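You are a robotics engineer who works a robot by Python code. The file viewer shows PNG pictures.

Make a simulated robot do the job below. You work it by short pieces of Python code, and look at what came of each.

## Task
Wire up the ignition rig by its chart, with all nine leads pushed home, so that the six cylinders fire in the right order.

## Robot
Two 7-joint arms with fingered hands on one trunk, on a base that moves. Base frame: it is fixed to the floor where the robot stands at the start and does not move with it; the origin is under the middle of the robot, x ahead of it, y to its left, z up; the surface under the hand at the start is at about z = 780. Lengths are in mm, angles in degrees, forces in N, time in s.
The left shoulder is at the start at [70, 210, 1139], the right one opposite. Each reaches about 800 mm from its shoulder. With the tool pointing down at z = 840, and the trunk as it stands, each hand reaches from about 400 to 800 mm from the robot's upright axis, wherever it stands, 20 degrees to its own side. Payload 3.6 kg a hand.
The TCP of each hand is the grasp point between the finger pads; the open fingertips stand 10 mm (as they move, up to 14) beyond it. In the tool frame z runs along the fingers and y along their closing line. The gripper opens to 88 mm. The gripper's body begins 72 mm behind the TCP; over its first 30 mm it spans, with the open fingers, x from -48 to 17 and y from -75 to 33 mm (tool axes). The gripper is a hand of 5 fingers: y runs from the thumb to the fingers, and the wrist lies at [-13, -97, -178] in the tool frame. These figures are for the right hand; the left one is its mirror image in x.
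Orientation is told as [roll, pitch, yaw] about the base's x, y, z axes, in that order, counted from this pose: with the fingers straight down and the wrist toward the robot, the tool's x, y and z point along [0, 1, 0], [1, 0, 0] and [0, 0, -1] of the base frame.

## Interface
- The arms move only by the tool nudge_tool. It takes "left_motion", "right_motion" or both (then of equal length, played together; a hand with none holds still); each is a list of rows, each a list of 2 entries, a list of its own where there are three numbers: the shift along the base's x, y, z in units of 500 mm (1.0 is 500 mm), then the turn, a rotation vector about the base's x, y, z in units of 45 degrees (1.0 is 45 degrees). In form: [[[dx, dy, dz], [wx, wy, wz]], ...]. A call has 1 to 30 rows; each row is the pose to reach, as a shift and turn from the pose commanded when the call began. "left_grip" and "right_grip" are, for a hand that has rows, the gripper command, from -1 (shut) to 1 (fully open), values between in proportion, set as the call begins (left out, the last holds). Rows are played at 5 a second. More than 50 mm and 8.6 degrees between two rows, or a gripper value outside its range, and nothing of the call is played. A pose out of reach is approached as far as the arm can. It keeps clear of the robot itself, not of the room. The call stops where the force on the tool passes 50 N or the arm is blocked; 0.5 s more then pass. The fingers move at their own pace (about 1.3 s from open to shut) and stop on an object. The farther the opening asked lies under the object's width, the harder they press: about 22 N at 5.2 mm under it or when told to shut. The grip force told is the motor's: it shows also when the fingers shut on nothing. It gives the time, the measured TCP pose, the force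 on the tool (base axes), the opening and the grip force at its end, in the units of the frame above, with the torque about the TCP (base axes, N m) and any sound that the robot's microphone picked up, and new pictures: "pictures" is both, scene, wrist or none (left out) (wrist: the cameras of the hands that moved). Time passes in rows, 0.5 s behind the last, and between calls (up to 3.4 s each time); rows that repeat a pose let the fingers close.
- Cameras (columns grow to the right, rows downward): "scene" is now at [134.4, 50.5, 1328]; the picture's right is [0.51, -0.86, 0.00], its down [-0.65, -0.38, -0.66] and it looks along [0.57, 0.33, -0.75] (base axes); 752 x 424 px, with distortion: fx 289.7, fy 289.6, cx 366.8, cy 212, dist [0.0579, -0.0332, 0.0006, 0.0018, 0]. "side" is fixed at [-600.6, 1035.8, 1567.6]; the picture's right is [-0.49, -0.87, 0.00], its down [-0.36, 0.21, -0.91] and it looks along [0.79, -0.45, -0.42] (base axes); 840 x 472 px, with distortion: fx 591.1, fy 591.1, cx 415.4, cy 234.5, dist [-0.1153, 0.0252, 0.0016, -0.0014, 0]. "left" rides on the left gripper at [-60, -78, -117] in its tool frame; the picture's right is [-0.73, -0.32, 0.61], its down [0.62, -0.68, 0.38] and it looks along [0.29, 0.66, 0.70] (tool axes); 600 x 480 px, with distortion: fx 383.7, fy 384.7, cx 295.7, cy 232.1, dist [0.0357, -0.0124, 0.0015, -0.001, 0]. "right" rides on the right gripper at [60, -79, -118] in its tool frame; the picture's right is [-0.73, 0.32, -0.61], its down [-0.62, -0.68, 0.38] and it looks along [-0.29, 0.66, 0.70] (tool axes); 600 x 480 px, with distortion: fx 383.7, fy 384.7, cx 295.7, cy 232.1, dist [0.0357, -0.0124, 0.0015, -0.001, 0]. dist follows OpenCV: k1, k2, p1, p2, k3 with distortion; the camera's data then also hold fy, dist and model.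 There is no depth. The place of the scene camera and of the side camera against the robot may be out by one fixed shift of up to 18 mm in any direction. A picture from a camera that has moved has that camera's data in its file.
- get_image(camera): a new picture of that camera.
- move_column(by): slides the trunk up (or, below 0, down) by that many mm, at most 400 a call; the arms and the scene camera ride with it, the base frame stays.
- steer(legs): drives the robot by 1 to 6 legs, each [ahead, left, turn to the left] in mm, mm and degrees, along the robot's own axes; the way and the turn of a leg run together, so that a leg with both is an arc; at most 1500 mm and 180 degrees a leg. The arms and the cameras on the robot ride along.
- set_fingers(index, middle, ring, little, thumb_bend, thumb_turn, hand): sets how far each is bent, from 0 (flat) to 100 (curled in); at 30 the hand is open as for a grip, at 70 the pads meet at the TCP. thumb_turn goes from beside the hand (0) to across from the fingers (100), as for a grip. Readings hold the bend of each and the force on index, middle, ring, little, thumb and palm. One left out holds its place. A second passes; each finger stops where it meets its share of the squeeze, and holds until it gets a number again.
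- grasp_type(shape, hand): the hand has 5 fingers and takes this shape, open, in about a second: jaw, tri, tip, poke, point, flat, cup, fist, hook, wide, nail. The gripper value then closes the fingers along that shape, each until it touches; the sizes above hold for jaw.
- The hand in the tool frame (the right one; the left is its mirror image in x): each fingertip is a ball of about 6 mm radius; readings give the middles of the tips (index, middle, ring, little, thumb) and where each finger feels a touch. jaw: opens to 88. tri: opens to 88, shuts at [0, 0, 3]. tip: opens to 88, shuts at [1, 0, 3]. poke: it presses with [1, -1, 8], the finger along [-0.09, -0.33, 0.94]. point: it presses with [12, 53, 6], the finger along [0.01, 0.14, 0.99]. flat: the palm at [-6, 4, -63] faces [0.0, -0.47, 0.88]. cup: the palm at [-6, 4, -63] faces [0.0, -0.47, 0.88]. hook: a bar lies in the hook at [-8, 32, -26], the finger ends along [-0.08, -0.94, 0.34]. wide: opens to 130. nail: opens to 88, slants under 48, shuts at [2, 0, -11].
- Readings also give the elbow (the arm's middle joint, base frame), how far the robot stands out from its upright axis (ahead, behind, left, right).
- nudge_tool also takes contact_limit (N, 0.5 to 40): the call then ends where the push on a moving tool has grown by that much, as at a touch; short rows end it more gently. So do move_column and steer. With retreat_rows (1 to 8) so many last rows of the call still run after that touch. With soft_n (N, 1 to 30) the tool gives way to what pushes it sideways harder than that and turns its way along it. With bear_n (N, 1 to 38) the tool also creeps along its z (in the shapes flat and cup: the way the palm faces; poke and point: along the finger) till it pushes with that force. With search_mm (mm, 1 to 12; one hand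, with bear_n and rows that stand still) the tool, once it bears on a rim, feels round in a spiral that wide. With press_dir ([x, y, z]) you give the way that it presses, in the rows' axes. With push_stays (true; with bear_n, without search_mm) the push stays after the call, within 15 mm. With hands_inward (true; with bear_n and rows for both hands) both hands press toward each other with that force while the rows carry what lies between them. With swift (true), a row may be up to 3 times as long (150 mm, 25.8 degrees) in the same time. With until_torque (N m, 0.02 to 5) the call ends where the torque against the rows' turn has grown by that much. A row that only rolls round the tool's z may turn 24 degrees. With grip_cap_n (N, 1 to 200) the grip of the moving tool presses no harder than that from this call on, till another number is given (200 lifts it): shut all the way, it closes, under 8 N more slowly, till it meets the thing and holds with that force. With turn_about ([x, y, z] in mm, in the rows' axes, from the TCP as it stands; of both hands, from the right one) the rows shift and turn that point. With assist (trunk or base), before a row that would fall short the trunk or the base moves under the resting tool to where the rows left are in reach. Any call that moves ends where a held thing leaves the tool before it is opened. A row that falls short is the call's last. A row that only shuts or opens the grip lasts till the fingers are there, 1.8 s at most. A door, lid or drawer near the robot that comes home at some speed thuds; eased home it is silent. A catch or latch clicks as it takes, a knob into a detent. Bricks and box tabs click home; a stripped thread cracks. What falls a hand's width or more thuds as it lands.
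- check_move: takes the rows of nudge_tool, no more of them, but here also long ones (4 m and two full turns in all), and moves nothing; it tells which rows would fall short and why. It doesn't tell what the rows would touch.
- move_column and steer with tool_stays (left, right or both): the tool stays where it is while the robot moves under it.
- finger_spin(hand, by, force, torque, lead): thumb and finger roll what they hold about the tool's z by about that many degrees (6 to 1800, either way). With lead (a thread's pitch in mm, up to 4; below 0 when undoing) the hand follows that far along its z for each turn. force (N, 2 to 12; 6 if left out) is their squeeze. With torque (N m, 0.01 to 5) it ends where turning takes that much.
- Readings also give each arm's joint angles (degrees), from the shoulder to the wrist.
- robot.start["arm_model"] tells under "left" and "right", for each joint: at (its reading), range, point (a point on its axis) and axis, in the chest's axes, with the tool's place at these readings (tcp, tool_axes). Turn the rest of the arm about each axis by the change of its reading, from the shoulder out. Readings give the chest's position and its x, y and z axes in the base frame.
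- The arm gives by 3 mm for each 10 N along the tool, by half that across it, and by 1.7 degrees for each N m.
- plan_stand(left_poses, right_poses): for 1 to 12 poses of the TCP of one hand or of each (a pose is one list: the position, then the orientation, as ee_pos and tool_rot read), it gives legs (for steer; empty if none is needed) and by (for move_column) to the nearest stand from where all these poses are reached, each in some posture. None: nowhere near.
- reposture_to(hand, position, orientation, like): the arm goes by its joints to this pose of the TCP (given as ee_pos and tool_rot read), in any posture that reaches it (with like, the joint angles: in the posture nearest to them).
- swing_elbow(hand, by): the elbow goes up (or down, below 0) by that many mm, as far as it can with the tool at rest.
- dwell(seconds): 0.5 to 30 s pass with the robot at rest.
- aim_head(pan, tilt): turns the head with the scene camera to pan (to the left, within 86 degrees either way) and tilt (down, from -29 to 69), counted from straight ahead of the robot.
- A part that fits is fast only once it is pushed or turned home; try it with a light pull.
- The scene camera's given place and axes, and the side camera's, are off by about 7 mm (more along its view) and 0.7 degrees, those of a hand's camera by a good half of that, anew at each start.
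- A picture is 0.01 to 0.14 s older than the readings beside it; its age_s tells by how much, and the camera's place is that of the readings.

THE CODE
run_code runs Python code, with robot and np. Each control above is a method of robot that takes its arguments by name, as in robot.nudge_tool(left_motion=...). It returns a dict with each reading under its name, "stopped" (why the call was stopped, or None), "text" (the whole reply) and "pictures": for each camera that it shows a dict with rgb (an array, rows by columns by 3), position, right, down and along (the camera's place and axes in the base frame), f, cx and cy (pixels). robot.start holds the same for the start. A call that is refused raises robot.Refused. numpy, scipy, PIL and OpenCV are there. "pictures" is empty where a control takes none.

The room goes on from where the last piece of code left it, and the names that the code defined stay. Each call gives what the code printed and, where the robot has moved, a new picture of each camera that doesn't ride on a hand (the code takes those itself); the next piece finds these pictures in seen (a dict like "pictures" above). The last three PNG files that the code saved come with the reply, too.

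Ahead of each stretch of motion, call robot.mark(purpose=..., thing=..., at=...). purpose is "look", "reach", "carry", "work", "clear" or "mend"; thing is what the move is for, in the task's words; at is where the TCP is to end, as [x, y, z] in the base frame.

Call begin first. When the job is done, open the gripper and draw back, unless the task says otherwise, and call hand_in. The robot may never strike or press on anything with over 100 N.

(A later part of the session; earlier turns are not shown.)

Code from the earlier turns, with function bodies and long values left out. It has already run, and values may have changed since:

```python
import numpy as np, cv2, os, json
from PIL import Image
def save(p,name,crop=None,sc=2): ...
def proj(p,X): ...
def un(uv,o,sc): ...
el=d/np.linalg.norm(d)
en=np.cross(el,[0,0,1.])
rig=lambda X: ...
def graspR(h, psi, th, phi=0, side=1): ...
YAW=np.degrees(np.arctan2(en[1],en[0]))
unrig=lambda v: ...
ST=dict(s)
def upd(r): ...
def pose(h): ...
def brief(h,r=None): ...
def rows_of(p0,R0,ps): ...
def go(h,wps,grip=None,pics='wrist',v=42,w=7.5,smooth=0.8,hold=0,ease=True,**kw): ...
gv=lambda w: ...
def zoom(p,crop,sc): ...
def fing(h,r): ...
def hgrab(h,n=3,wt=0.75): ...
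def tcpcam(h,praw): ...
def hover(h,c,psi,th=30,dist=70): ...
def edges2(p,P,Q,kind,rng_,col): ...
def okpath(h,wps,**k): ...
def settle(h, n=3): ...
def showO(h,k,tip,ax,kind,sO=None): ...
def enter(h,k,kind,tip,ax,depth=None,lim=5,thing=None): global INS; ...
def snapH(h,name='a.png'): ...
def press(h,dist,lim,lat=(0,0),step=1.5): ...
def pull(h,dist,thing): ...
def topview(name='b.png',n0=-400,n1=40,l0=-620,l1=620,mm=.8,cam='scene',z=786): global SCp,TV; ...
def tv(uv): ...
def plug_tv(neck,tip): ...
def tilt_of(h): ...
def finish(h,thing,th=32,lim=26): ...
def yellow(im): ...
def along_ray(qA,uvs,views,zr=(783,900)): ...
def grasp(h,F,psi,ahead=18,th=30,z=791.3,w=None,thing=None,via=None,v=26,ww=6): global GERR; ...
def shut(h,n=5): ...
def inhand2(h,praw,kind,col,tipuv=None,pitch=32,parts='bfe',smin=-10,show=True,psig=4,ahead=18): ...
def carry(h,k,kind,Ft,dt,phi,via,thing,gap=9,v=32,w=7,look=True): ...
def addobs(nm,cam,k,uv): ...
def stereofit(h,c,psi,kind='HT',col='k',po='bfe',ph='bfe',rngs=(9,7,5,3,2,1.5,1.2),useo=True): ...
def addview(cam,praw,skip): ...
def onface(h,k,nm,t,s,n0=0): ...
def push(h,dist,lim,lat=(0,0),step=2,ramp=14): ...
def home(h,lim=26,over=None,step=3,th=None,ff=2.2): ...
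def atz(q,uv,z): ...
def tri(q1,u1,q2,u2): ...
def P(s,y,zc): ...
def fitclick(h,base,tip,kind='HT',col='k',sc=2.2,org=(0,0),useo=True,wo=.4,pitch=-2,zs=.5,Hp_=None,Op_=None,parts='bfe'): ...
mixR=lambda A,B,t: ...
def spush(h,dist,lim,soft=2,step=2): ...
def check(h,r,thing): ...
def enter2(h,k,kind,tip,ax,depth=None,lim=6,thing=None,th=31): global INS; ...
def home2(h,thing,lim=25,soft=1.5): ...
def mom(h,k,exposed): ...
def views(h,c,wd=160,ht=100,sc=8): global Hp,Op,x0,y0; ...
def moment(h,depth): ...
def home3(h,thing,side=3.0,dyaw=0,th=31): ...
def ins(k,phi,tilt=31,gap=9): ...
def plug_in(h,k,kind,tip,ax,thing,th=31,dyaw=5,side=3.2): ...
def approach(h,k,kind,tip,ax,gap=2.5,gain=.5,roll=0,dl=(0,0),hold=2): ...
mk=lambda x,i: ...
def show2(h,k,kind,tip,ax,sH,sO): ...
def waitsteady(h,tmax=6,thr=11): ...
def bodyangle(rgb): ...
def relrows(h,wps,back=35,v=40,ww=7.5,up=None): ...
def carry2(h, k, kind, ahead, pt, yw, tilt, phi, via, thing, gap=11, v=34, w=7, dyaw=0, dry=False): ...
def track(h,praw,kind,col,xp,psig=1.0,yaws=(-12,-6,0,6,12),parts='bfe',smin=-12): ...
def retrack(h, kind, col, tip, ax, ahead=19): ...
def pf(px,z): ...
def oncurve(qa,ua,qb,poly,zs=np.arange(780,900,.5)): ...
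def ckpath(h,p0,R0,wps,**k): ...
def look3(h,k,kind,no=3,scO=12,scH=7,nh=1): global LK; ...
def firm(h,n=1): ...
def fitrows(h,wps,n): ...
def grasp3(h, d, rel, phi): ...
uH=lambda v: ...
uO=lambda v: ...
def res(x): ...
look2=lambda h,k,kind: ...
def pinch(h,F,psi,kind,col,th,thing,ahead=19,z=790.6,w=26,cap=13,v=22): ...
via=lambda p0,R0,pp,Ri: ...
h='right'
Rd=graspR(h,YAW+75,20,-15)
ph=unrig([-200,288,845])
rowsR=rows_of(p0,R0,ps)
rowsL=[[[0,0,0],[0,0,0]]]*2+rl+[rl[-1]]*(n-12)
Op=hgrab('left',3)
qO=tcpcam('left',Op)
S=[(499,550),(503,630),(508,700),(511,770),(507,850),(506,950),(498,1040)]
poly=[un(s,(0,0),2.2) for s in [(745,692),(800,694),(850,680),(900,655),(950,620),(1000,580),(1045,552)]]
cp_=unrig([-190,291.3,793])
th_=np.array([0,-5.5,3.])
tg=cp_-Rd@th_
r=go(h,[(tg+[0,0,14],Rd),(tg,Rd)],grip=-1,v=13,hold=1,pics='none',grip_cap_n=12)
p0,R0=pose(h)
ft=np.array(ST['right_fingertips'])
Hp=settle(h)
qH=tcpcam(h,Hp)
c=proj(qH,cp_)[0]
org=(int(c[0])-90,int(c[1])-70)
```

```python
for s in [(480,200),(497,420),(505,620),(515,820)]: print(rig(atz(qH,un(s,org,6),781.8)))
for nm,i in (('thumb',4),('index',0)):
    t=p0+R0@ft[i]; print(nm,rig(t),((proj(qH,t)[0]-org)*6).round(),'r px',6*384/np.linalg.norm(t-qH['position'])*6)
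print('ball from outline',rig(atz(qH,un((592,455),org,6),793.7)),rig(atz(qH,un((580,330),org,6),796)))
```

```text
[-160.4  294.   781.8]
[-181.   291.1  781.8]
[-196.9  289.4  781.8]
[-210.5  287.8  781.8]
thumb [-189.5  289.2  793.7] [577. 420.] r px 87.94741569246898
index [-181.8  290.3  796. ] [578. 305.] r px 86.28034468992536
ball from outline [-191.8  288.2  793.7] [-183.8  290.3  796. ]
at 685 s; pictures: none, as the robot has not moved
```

```python
p0,R0=pose(h); o=1.7*el
s=np.linspace(0,1,12)[1:]; s=s**1.15
off=[o+(-128*t)*en+(-(15*t+42*t*t))*el for t in s]
ps=[(p0+o,R0)]*4+[(p0+x,R0) for x in off]+[(p0+off[-1],R0)]
robot.mark(purpose='work',thing='red lead: slide a plug out from under lead 1',at=(p0+off[-1]).tolist())
r=upd(robot.nudge_tool(right_motion=rows_of(p0,R0,ps),bear_n=3.5,press_dir=[0,0,-1])); brief(h); fing(h,r); print(rig(pose(h)[0]))
Hp=settle(h); save(Hp['rgb'],'a.png',sc=2.2)
topview('b.png',-400,20,50,480,.4)
```

```text
t 688.1 stop None | right [301.2, 556.8, 790.7] [20.0, -15.2, -3.3] F [0.0, 0.9, 3.5] T [-0.01, -0.06, 0.05] w 0.0 g 11.7 q [  44.   67. -119.  109.  -49.  -56.  155.]
tips [2.0, -3.1, 1.9] [-5.8, 2.6, 0.2] ff [0.1, 0.0, 0.0, 0.1, 0.0, 0.0] touch None []
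[-314.7  233.3  790.7]
at 691 s; pictures: scene, side, a.png, b.png
```

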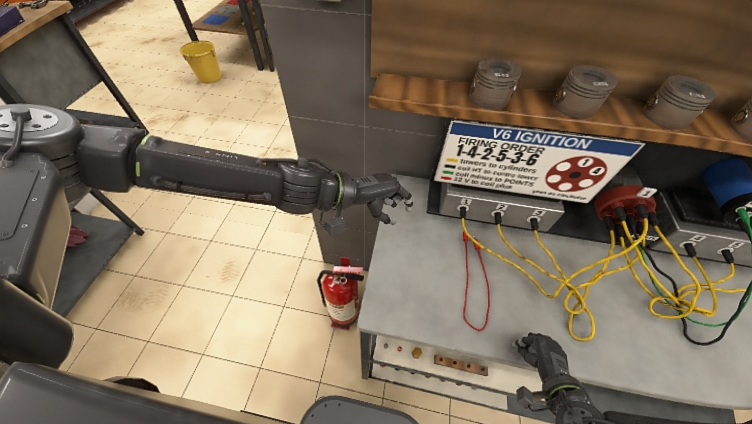

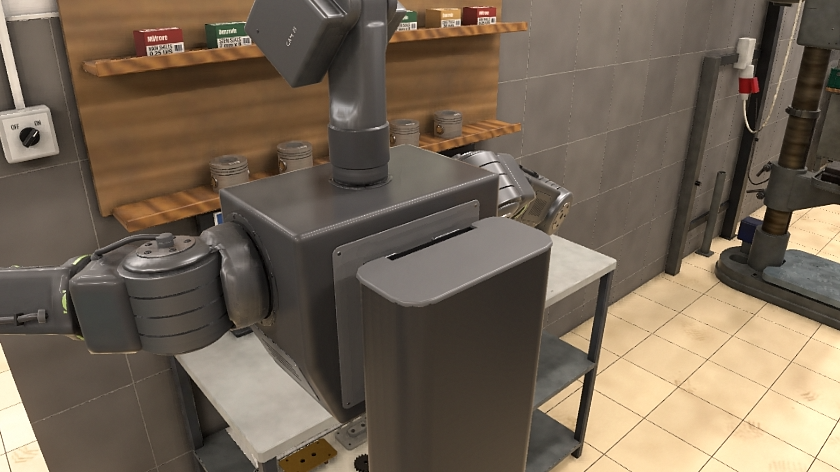

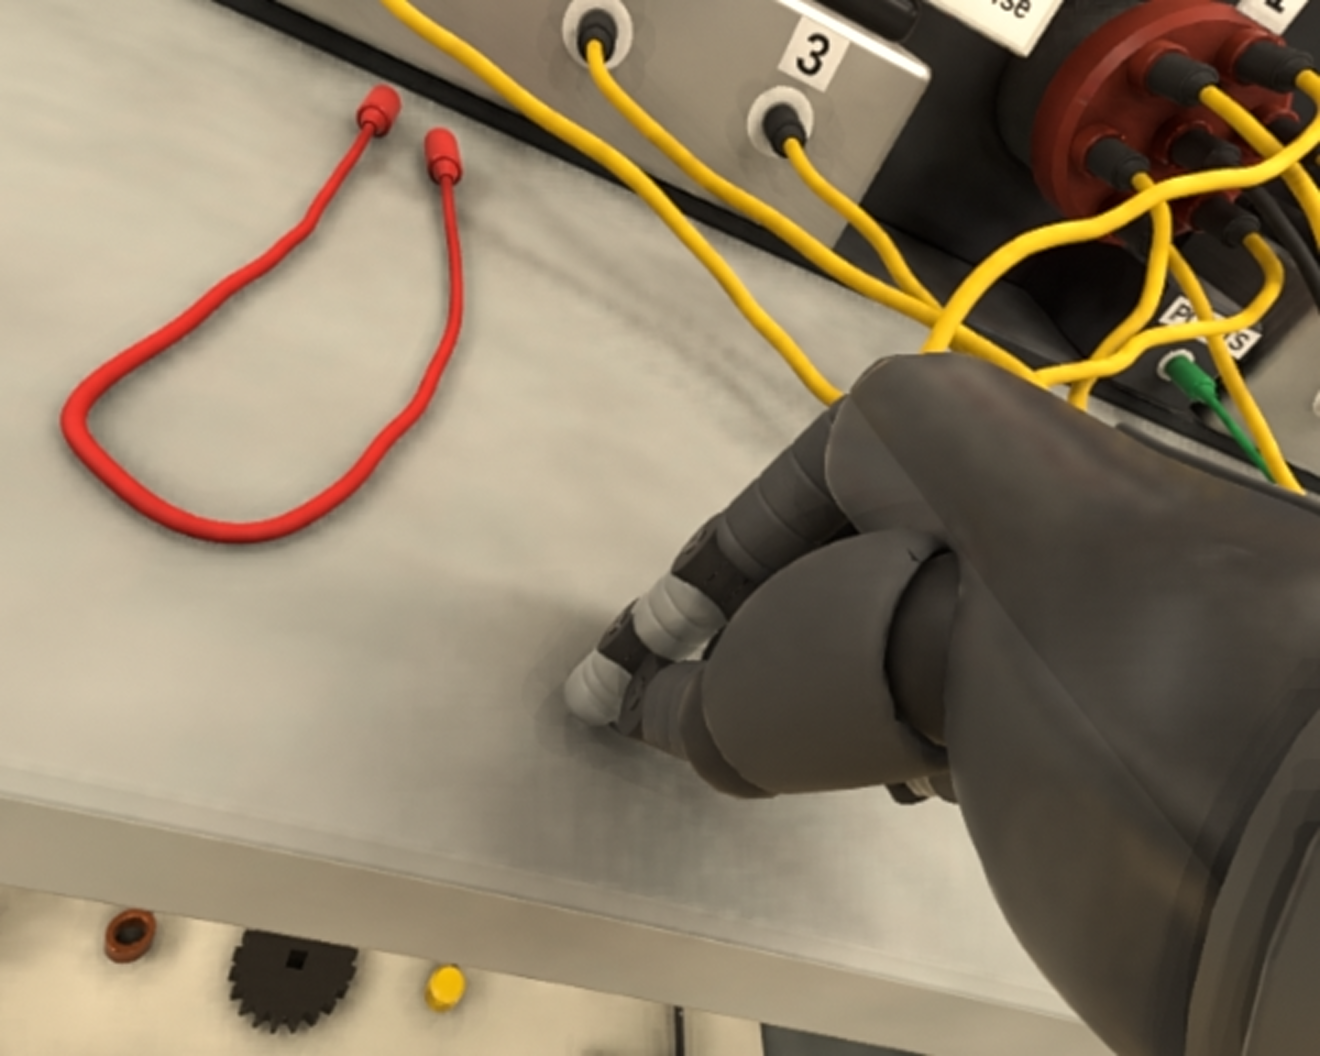

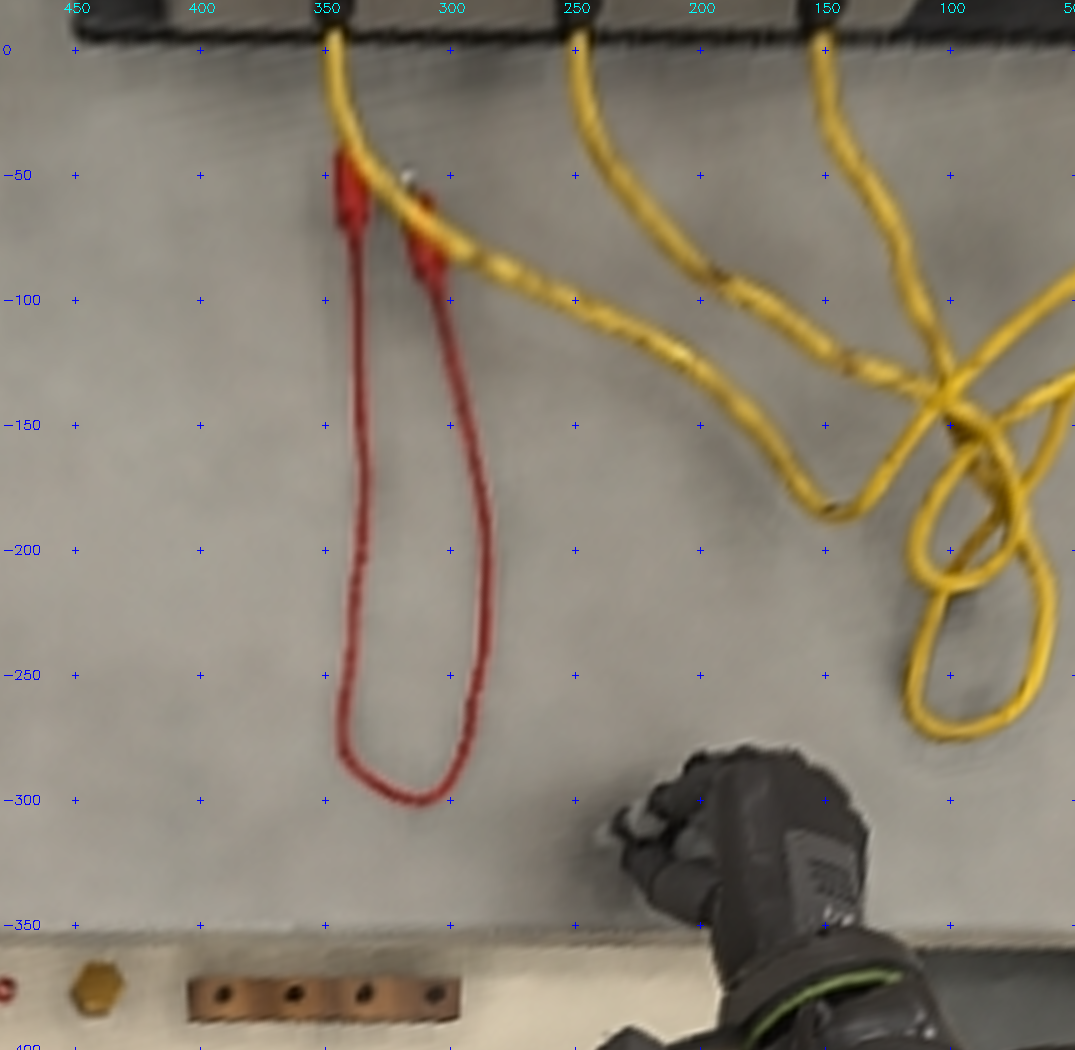

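```python
qH=tcpcam(h,Hp)
for s in [(447,180),(452,240),(456,300),(445,355),(415,408),(370,460),(320,505),(240,532)]: print(s,rig(atz(qH,un(s,(0,0),2.2),781.8)))
print('R2',rig(atz(qH,un((443,155),(0,0),2.2),786)))
p0,R0=pose(h)
for ps_,th_,ph_ in [(15,26,0),(25,26,0),(35,26,0),(35,15,0),(25,15,0)]:
    Rv=graspR(h,YAW+ps_,th_,ph_)
    wps=[(p0+[0,0,30],R0),(unrig([-215,280,830]),Rv),(unrig([-200,285,790]),Rv),(unrig([-260,270,790]),Rv),(unrig([-322,240,790]),Rv)]
    print(ps_,th_,okpath(h,wps,v=40,w=7.5))
```

```text
(447, 180) [-79.8 305.3 781.8]
(452, 240) [-131.8  294.   781.8]
(456, 300) [-173.3  285.3  781.8]
(445, 355) [-207.1  282.4  781.8]
(415, 408) [-236.7  284.4  781.8]
(370, 460) [-262.1  288.9  781.8]
(320, 505) [-281.2  294.   781.8]
(240, 532) [-294.8  304.3  781.8]
R2 [-67.5 310.2 786. ]
15 26 (15, 'every row is in reach')
25 26 (14, 'every row is in reach')
35 26 (13, 'every row is in reach')
35 15 (13, 'every row is in reach')
25 15 (14, 'every row is in reach')
at 694 s; pictures: scene, side
```

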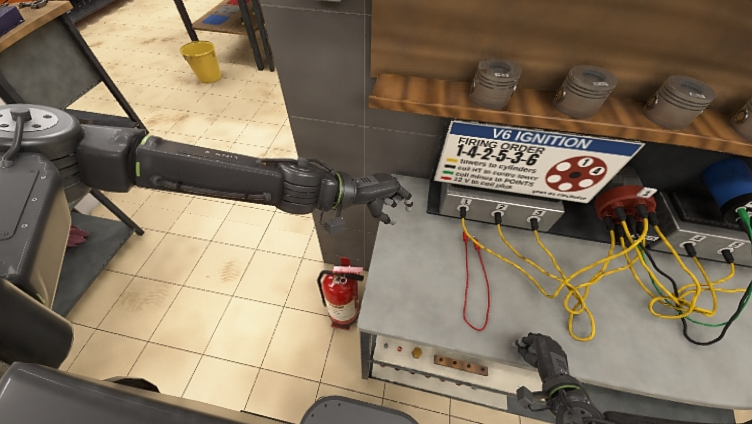

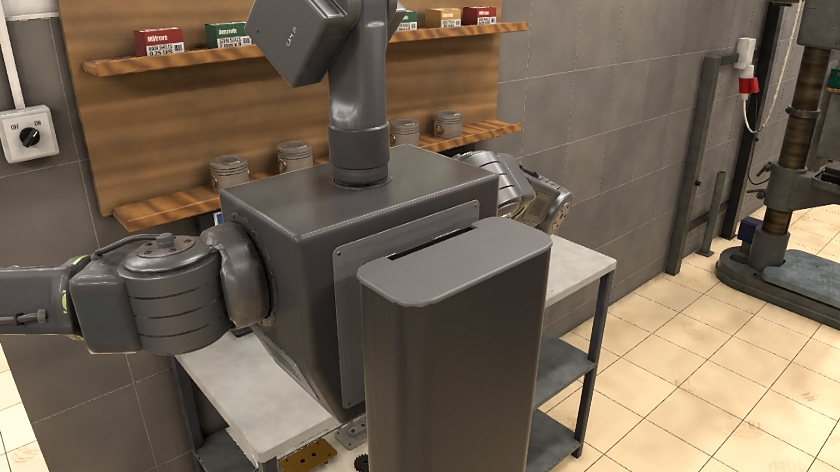

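```python
p0,R0=pose(h); Rv=graspR(h,YAW+18,24,0); mid=np.array([.4,-.3,3.])
tg=unrig([-195,283.3,787.3])-Rv@mid
robot.mark(purpose='mend',thing='red lead: take its cord between two fingertips',at=tg.tolist())
r=go(h,[(p0+[0,0,22]+15*en,R0),(tg+[0,0,36]-20*en,Rv),(tg+[0,0,6],Rv),(tg,Rv)],grip=gv(13),v=30,w=7.5,smooth=.6,hold=1,pics='none'); fing(h,r)
print(rig(pose(h)[0]),rig(tg))
def cordpic():
    global Hp,qH,org
    Hp=settle(h); qH=tcpcam(h,Hp); c=proj(qH,pose(h)[0])[0]; org=(int(c[0])-130,int(c[1])-90)
    Image.fromarray(zoom(Hp,(org[0],org[1],org[0]+220,org[1]+170),5)).save('a.png')
cordpic()
```

```text
t 697.8 stop None | right [407.2, 628.3, 790.5] [24.0, 0.2, -60.4] F [-3.0, 1.0, 10.1] T [0.1, 0.05, 0.04] w 15.2 g 0.0 q [ -2.  16. -22.  97. -27. -74. 110.]
tips [-0.2, 12.1, 2.4] [0.8, -12.7, 2.7] ff [0.0, 0.1, 0.0, 0.0, 9.1, 0.0] touch [None, None, None, None, [-3.7, -13.6, 8.8]] []
[-196.6  282.1  790.5] [-196.4  282.5  789.9]
at 698 s; pictures: scene, side, a.png
```

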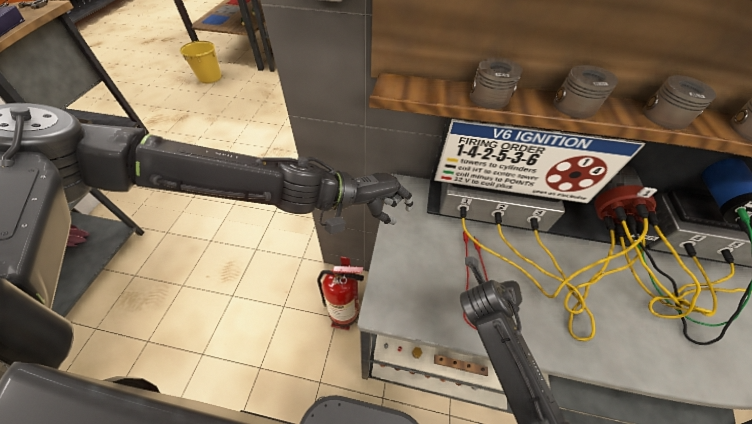

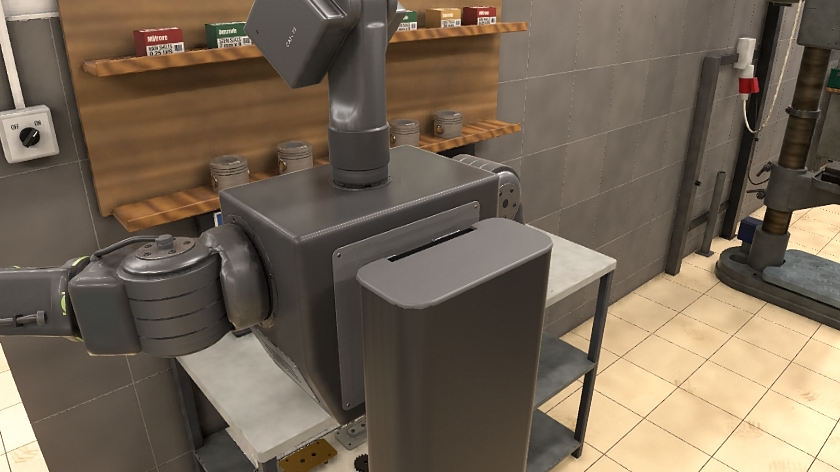

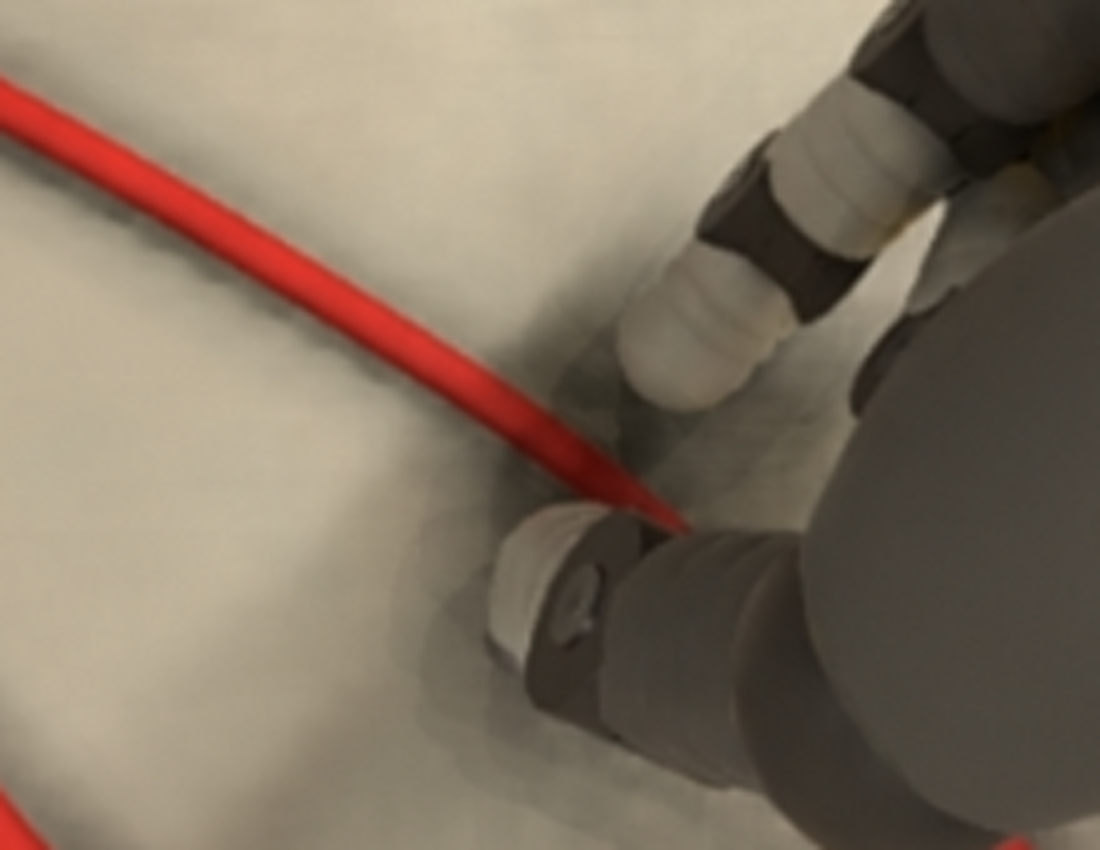

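```python
p0,R0=pose(h)
robot.mark(purpose='work',thing='red lead: take its cord between two fingertips',at=p0.tolist())
r=upd(robot.nudge_tool(right_motion=rows_of(p0,R0,[(p0+[0,0,1.2],R0)]*6),right_grip=-1,grip_cap_n=6,bear_n=3,press_dir=[0,0,-1])); brief(h); fing(h,r)
cordpic()
```

```text
t 699.7 stop None | right [407.2, 628.4, 791.3] [23.9, 0.0, -60.4] F [0.4, -0.4, 3.3] T [0.04, 0.0, 0.02] w 0.0 g 4.9 q [ -2.  16. -23.  98. -27. -75. 110.]
tips [1.3, 0.9, 3.6] [0.2, -4.2, 2.6] ff [0.0, 0.0, 0.1, 0.1, 0.1, 0.0] touch None []
at 700 s; pictures: scene, side, a.png
```

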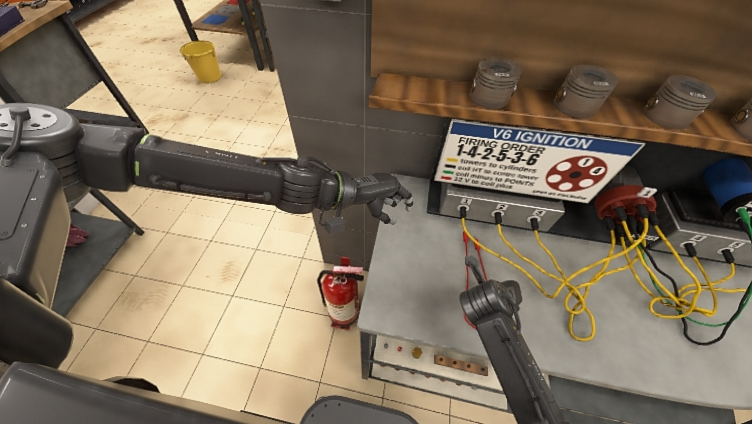

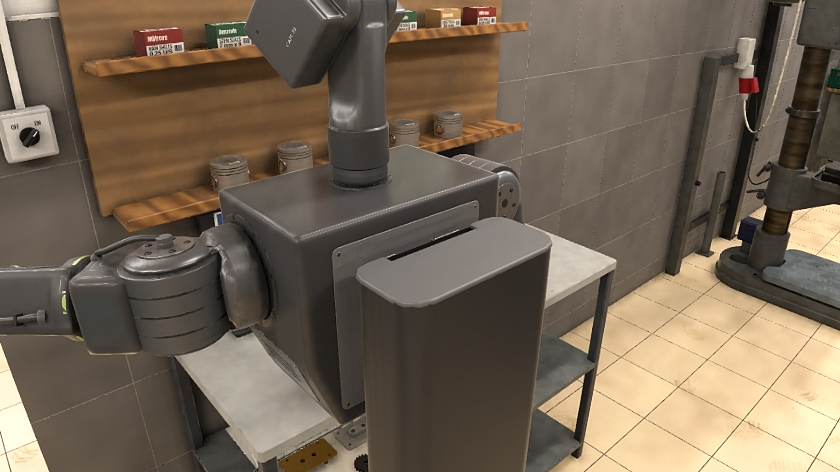

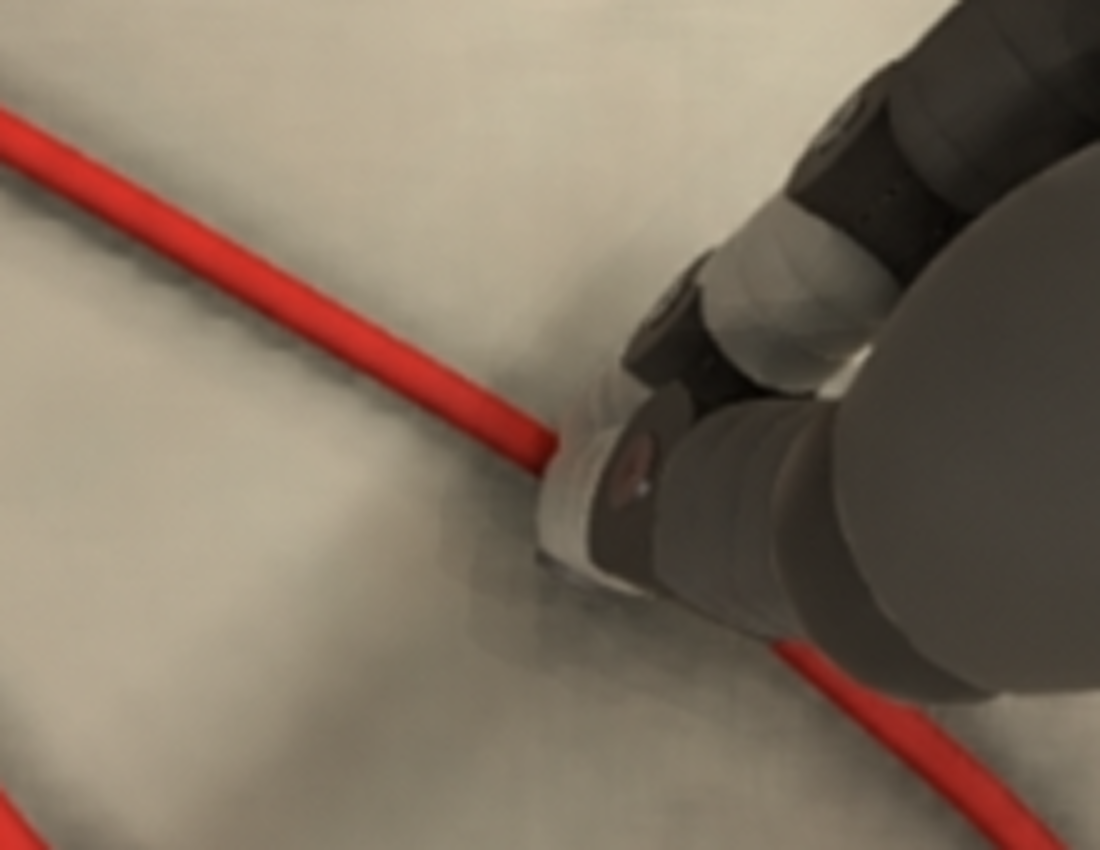

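```python
p0,R0=pose(h); P0=p0.copy()
dirn=-np.cos(np.radians(14))*en-np.sin(np.radians(14))*el
ps=[(p0+dirn*t,R0) for t in (3,9,18,27,35)]
robot.mark(purpose='work',thing='red lead: slide a plug out from under lead 1',at=unrig([-322,240,791]).tolist())
r=upd(robot.nudge_tool(right_motion=rows_of(p0,R0,ps),bear_n=3.5,press_dir=[0,0,-1])); brief(h); fing(h,r)
cordpic(); Op=hgrab('left',2); save(Op['rgb'],'b.png',sc=2.2)
```

```text
t 701.3 stop None | right [375.4, 613.5, 791.4] [23.9, 0.1, -60.4] F [0.0, 0.6, 3.8] T [0.0, 0.04, -0.02] w 0.0 g 6.2 q [ -8.  18. -21. 104. -28. -75. 111.]
tips [3.5, -1.7, 1.9] [-3.8, 0.6, 2.2] ff [0.0, 0.0, 0.1, 0.0, 0.1, 0.1] touch None []
at 704 s; pictures: scene, side, a.png, b.png
```

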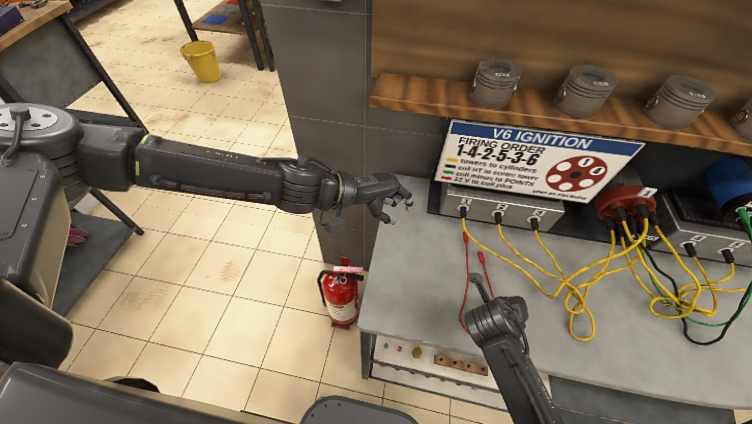

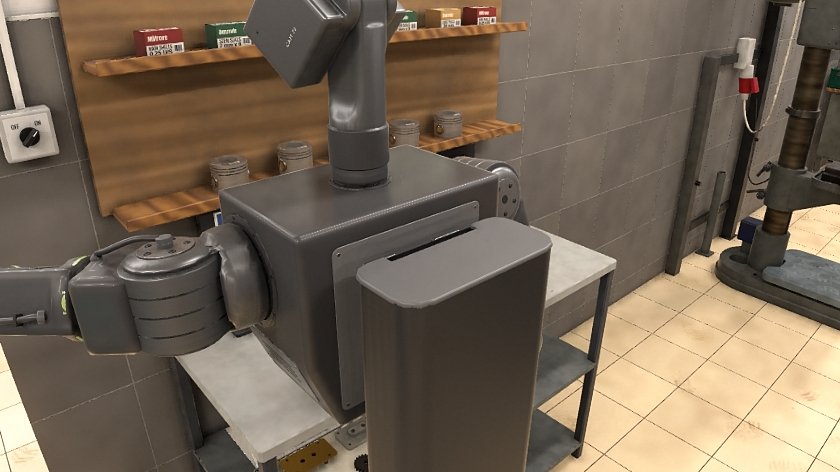

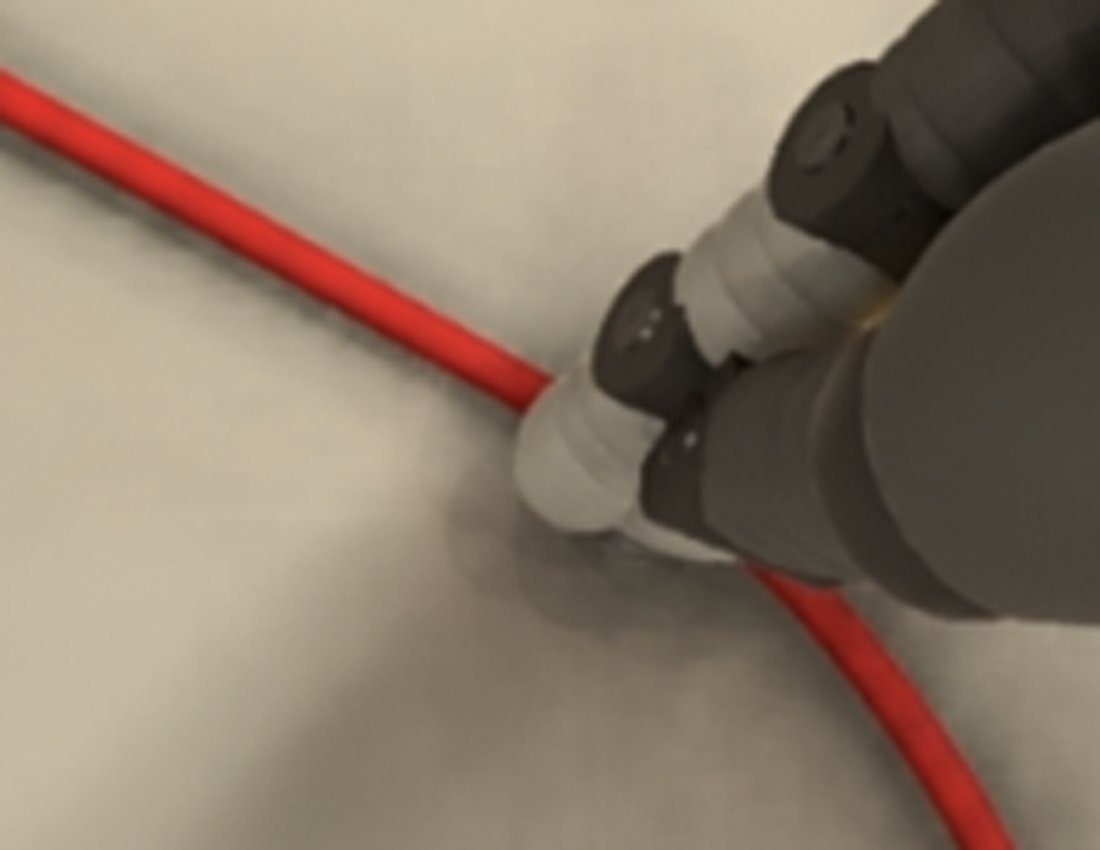

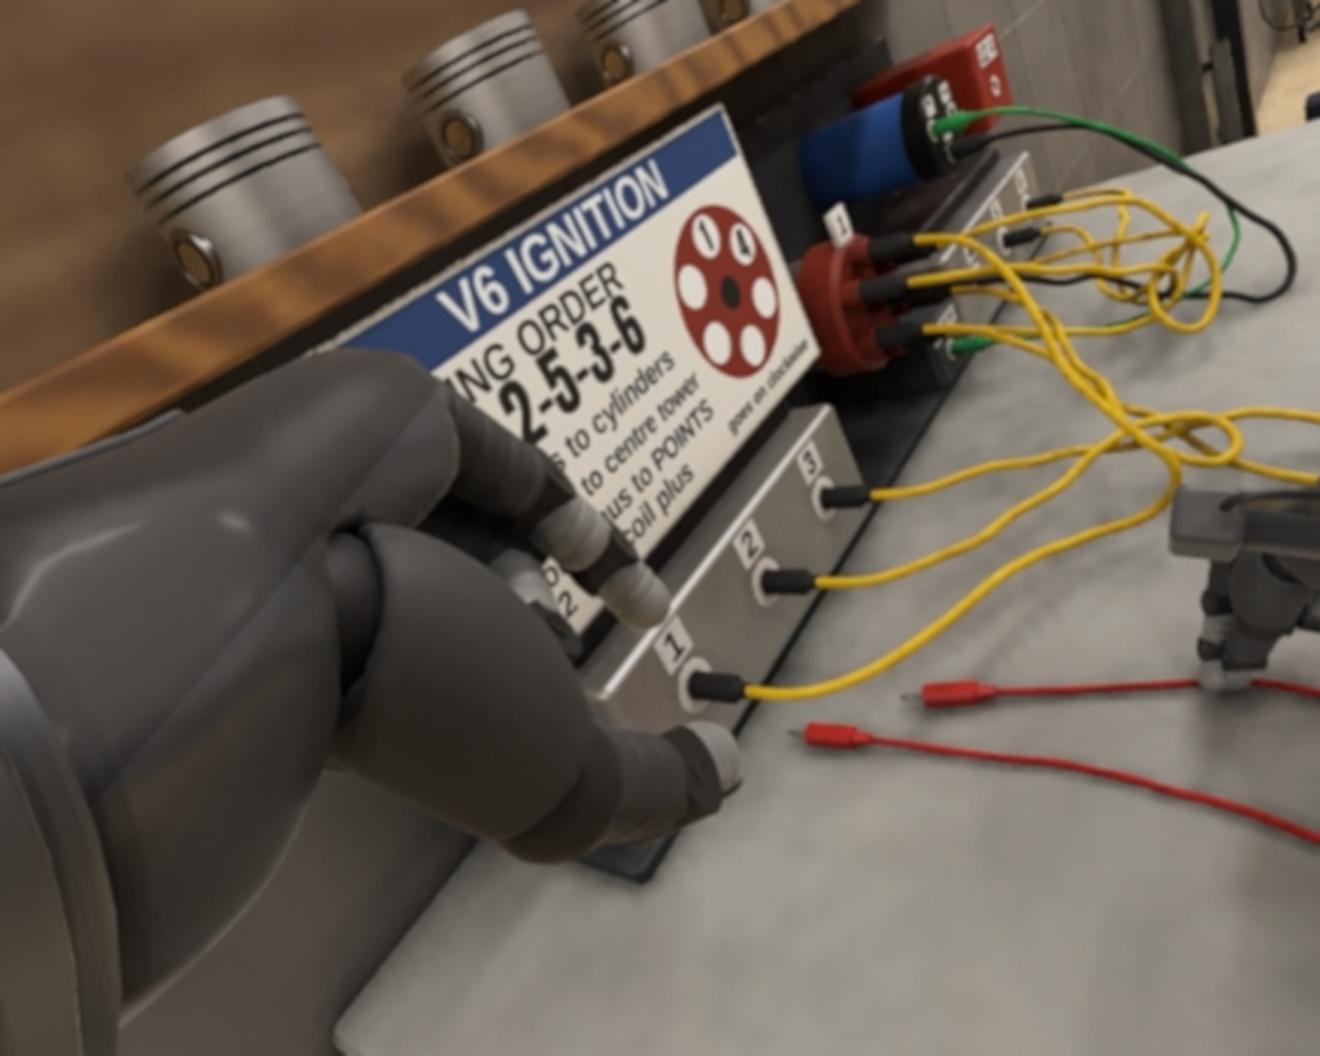

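```python
p0,R0=pose(h); print(rig(p0))
dirn=-np.cos(np.radians(14))*en-np.sin(np.radians(14))*el
ps=[(p0+dirn*t,R0) for t in (4,12,23,35,47,59,71,82,90,94)]
r=upd(robot.nudge_tool(right_motion=rows_of(p0,R0,ps),bear_n=3.5,press_dir=[0,0,-1])); brief(h); fing(h,r); print(rig(pose(h)[0]))
Hp=settle(h); save(Hp['rgb'],'a.png',sc=2.2)
topview('b.png',-420,20,50,480,.4)
```

```text
[-230.7  274.   791.4]
t 708.4 stop None | right [290.0, 574.4, 791.8] [23.9, 0.1, -60.4] F [1.4, 0.6, 4.7] T [-0.01, 0.0, 0.03] w 0.0 g 6.0 q [-26.  23. -18. 116. -31. -71. 115.]
tips [4.6, -3.9, 2.9] [-2.5, 1.0, 2.2] ff [0.0, 0.0, 0.1, 0.0, 0.0, 0.0] touch None []
[-322.2  252.8  791.8]
at 712 s; pictures: scene, side, a.png, b.png
```

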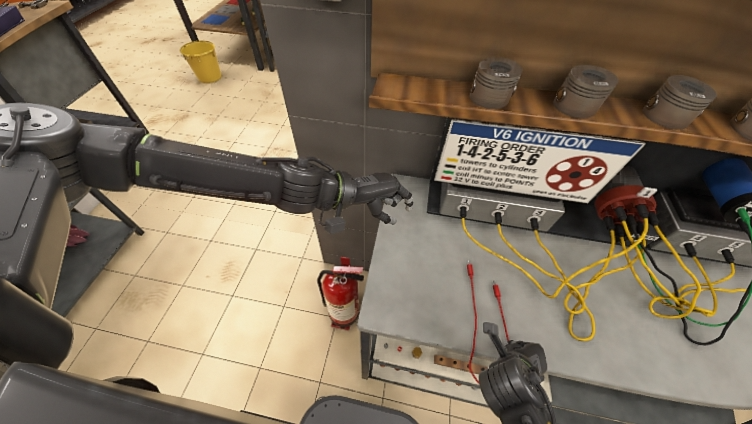

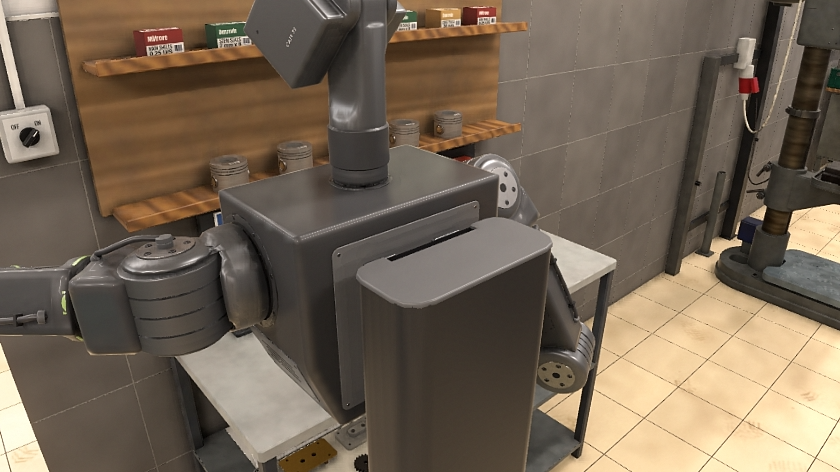

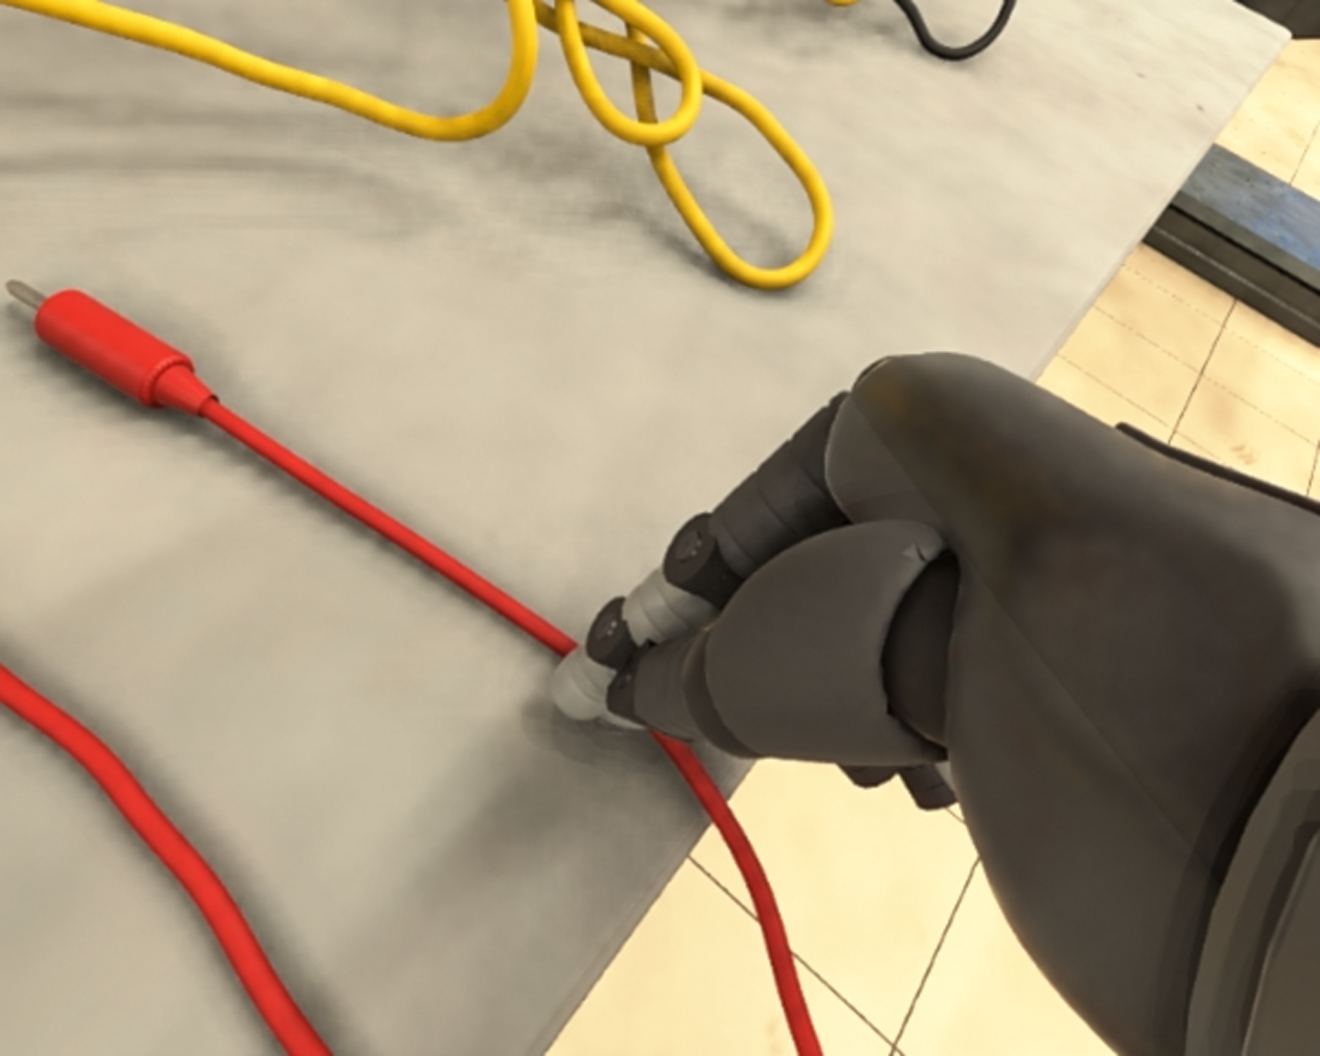

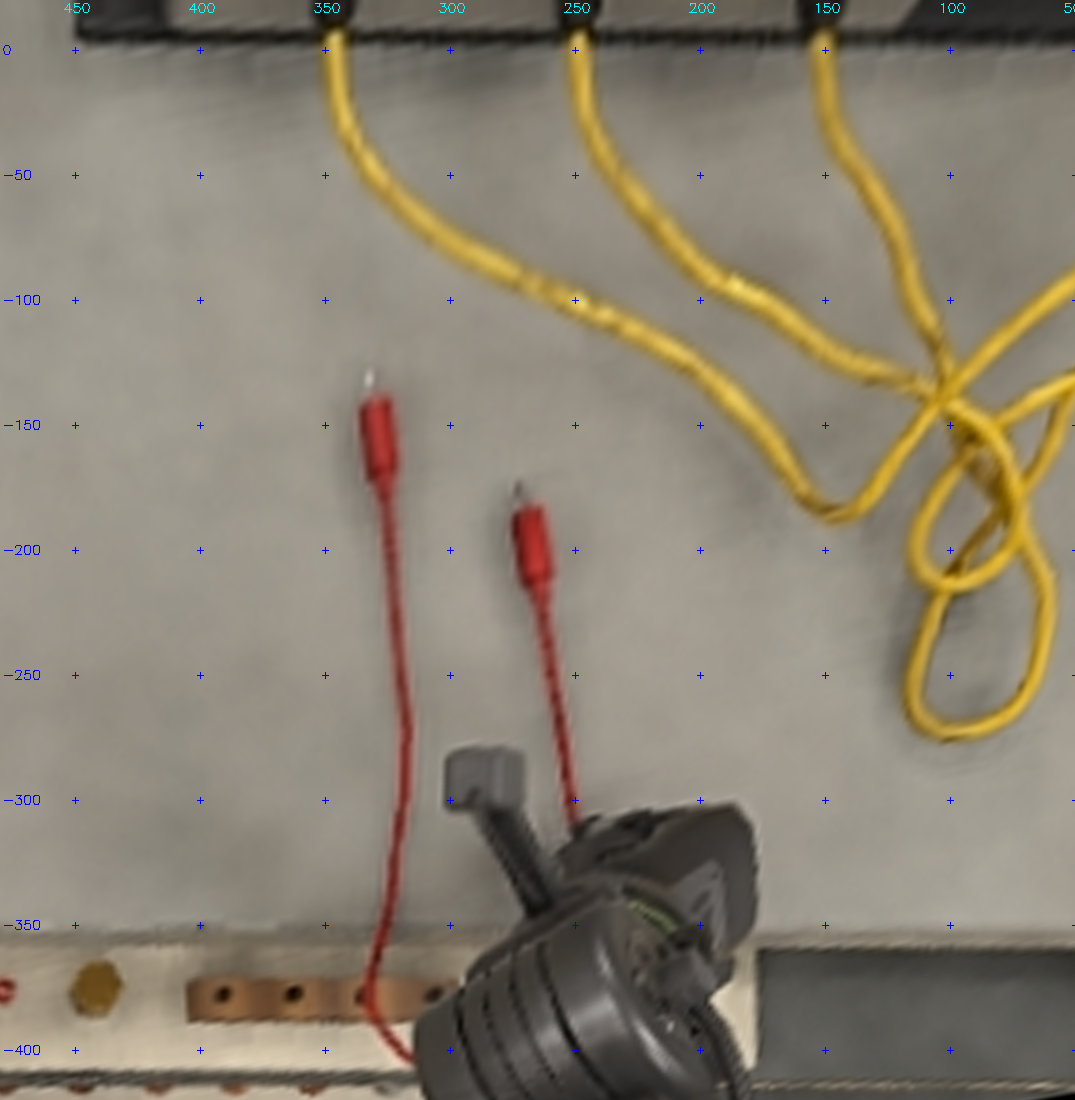

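```python
c,psi=plug_tv((541,598),(519,482)); c=unrig([-198,268,787])
ph,Rh=hover(h,c,psi,26,62); p0,R0=pose(h)
wps=[(p0+[0,0,20]+4*en,R0),(ph,Rh)]
print(okpath(h,wps,v=28))
robot.mark(purpose='reach',thing='first plug of the red lead',at=ph.tolist())
r=go(h,wps,grip=gv(22),v=28,smooth=.6,hold=1,pics='none'); fing(h,r)
views(h,c)
```

```text
plug rig [-197.6  267.7  788. ] psi rig 11 len 47
(6, 'every row is in reach')
t 715.5 stop None | right [384.0, 604.7, 840.4] [25.7, 0.0, -67.7] F [0.9, 0.5, 0.1] T [0.02, 0.02, 0.0] w 21.2 g 0.0 q [ -9.   7. -11. 111. -34. -79. 101.]
tips [1.2, 17.0, 2.5] [-0.5, -16.8, 2.9] ff [0.1, 0.0, 0.0, 0.0, 0.0, 0.0] touch None []
at 716 s; pictures: scene, side, a.png, b.png
```

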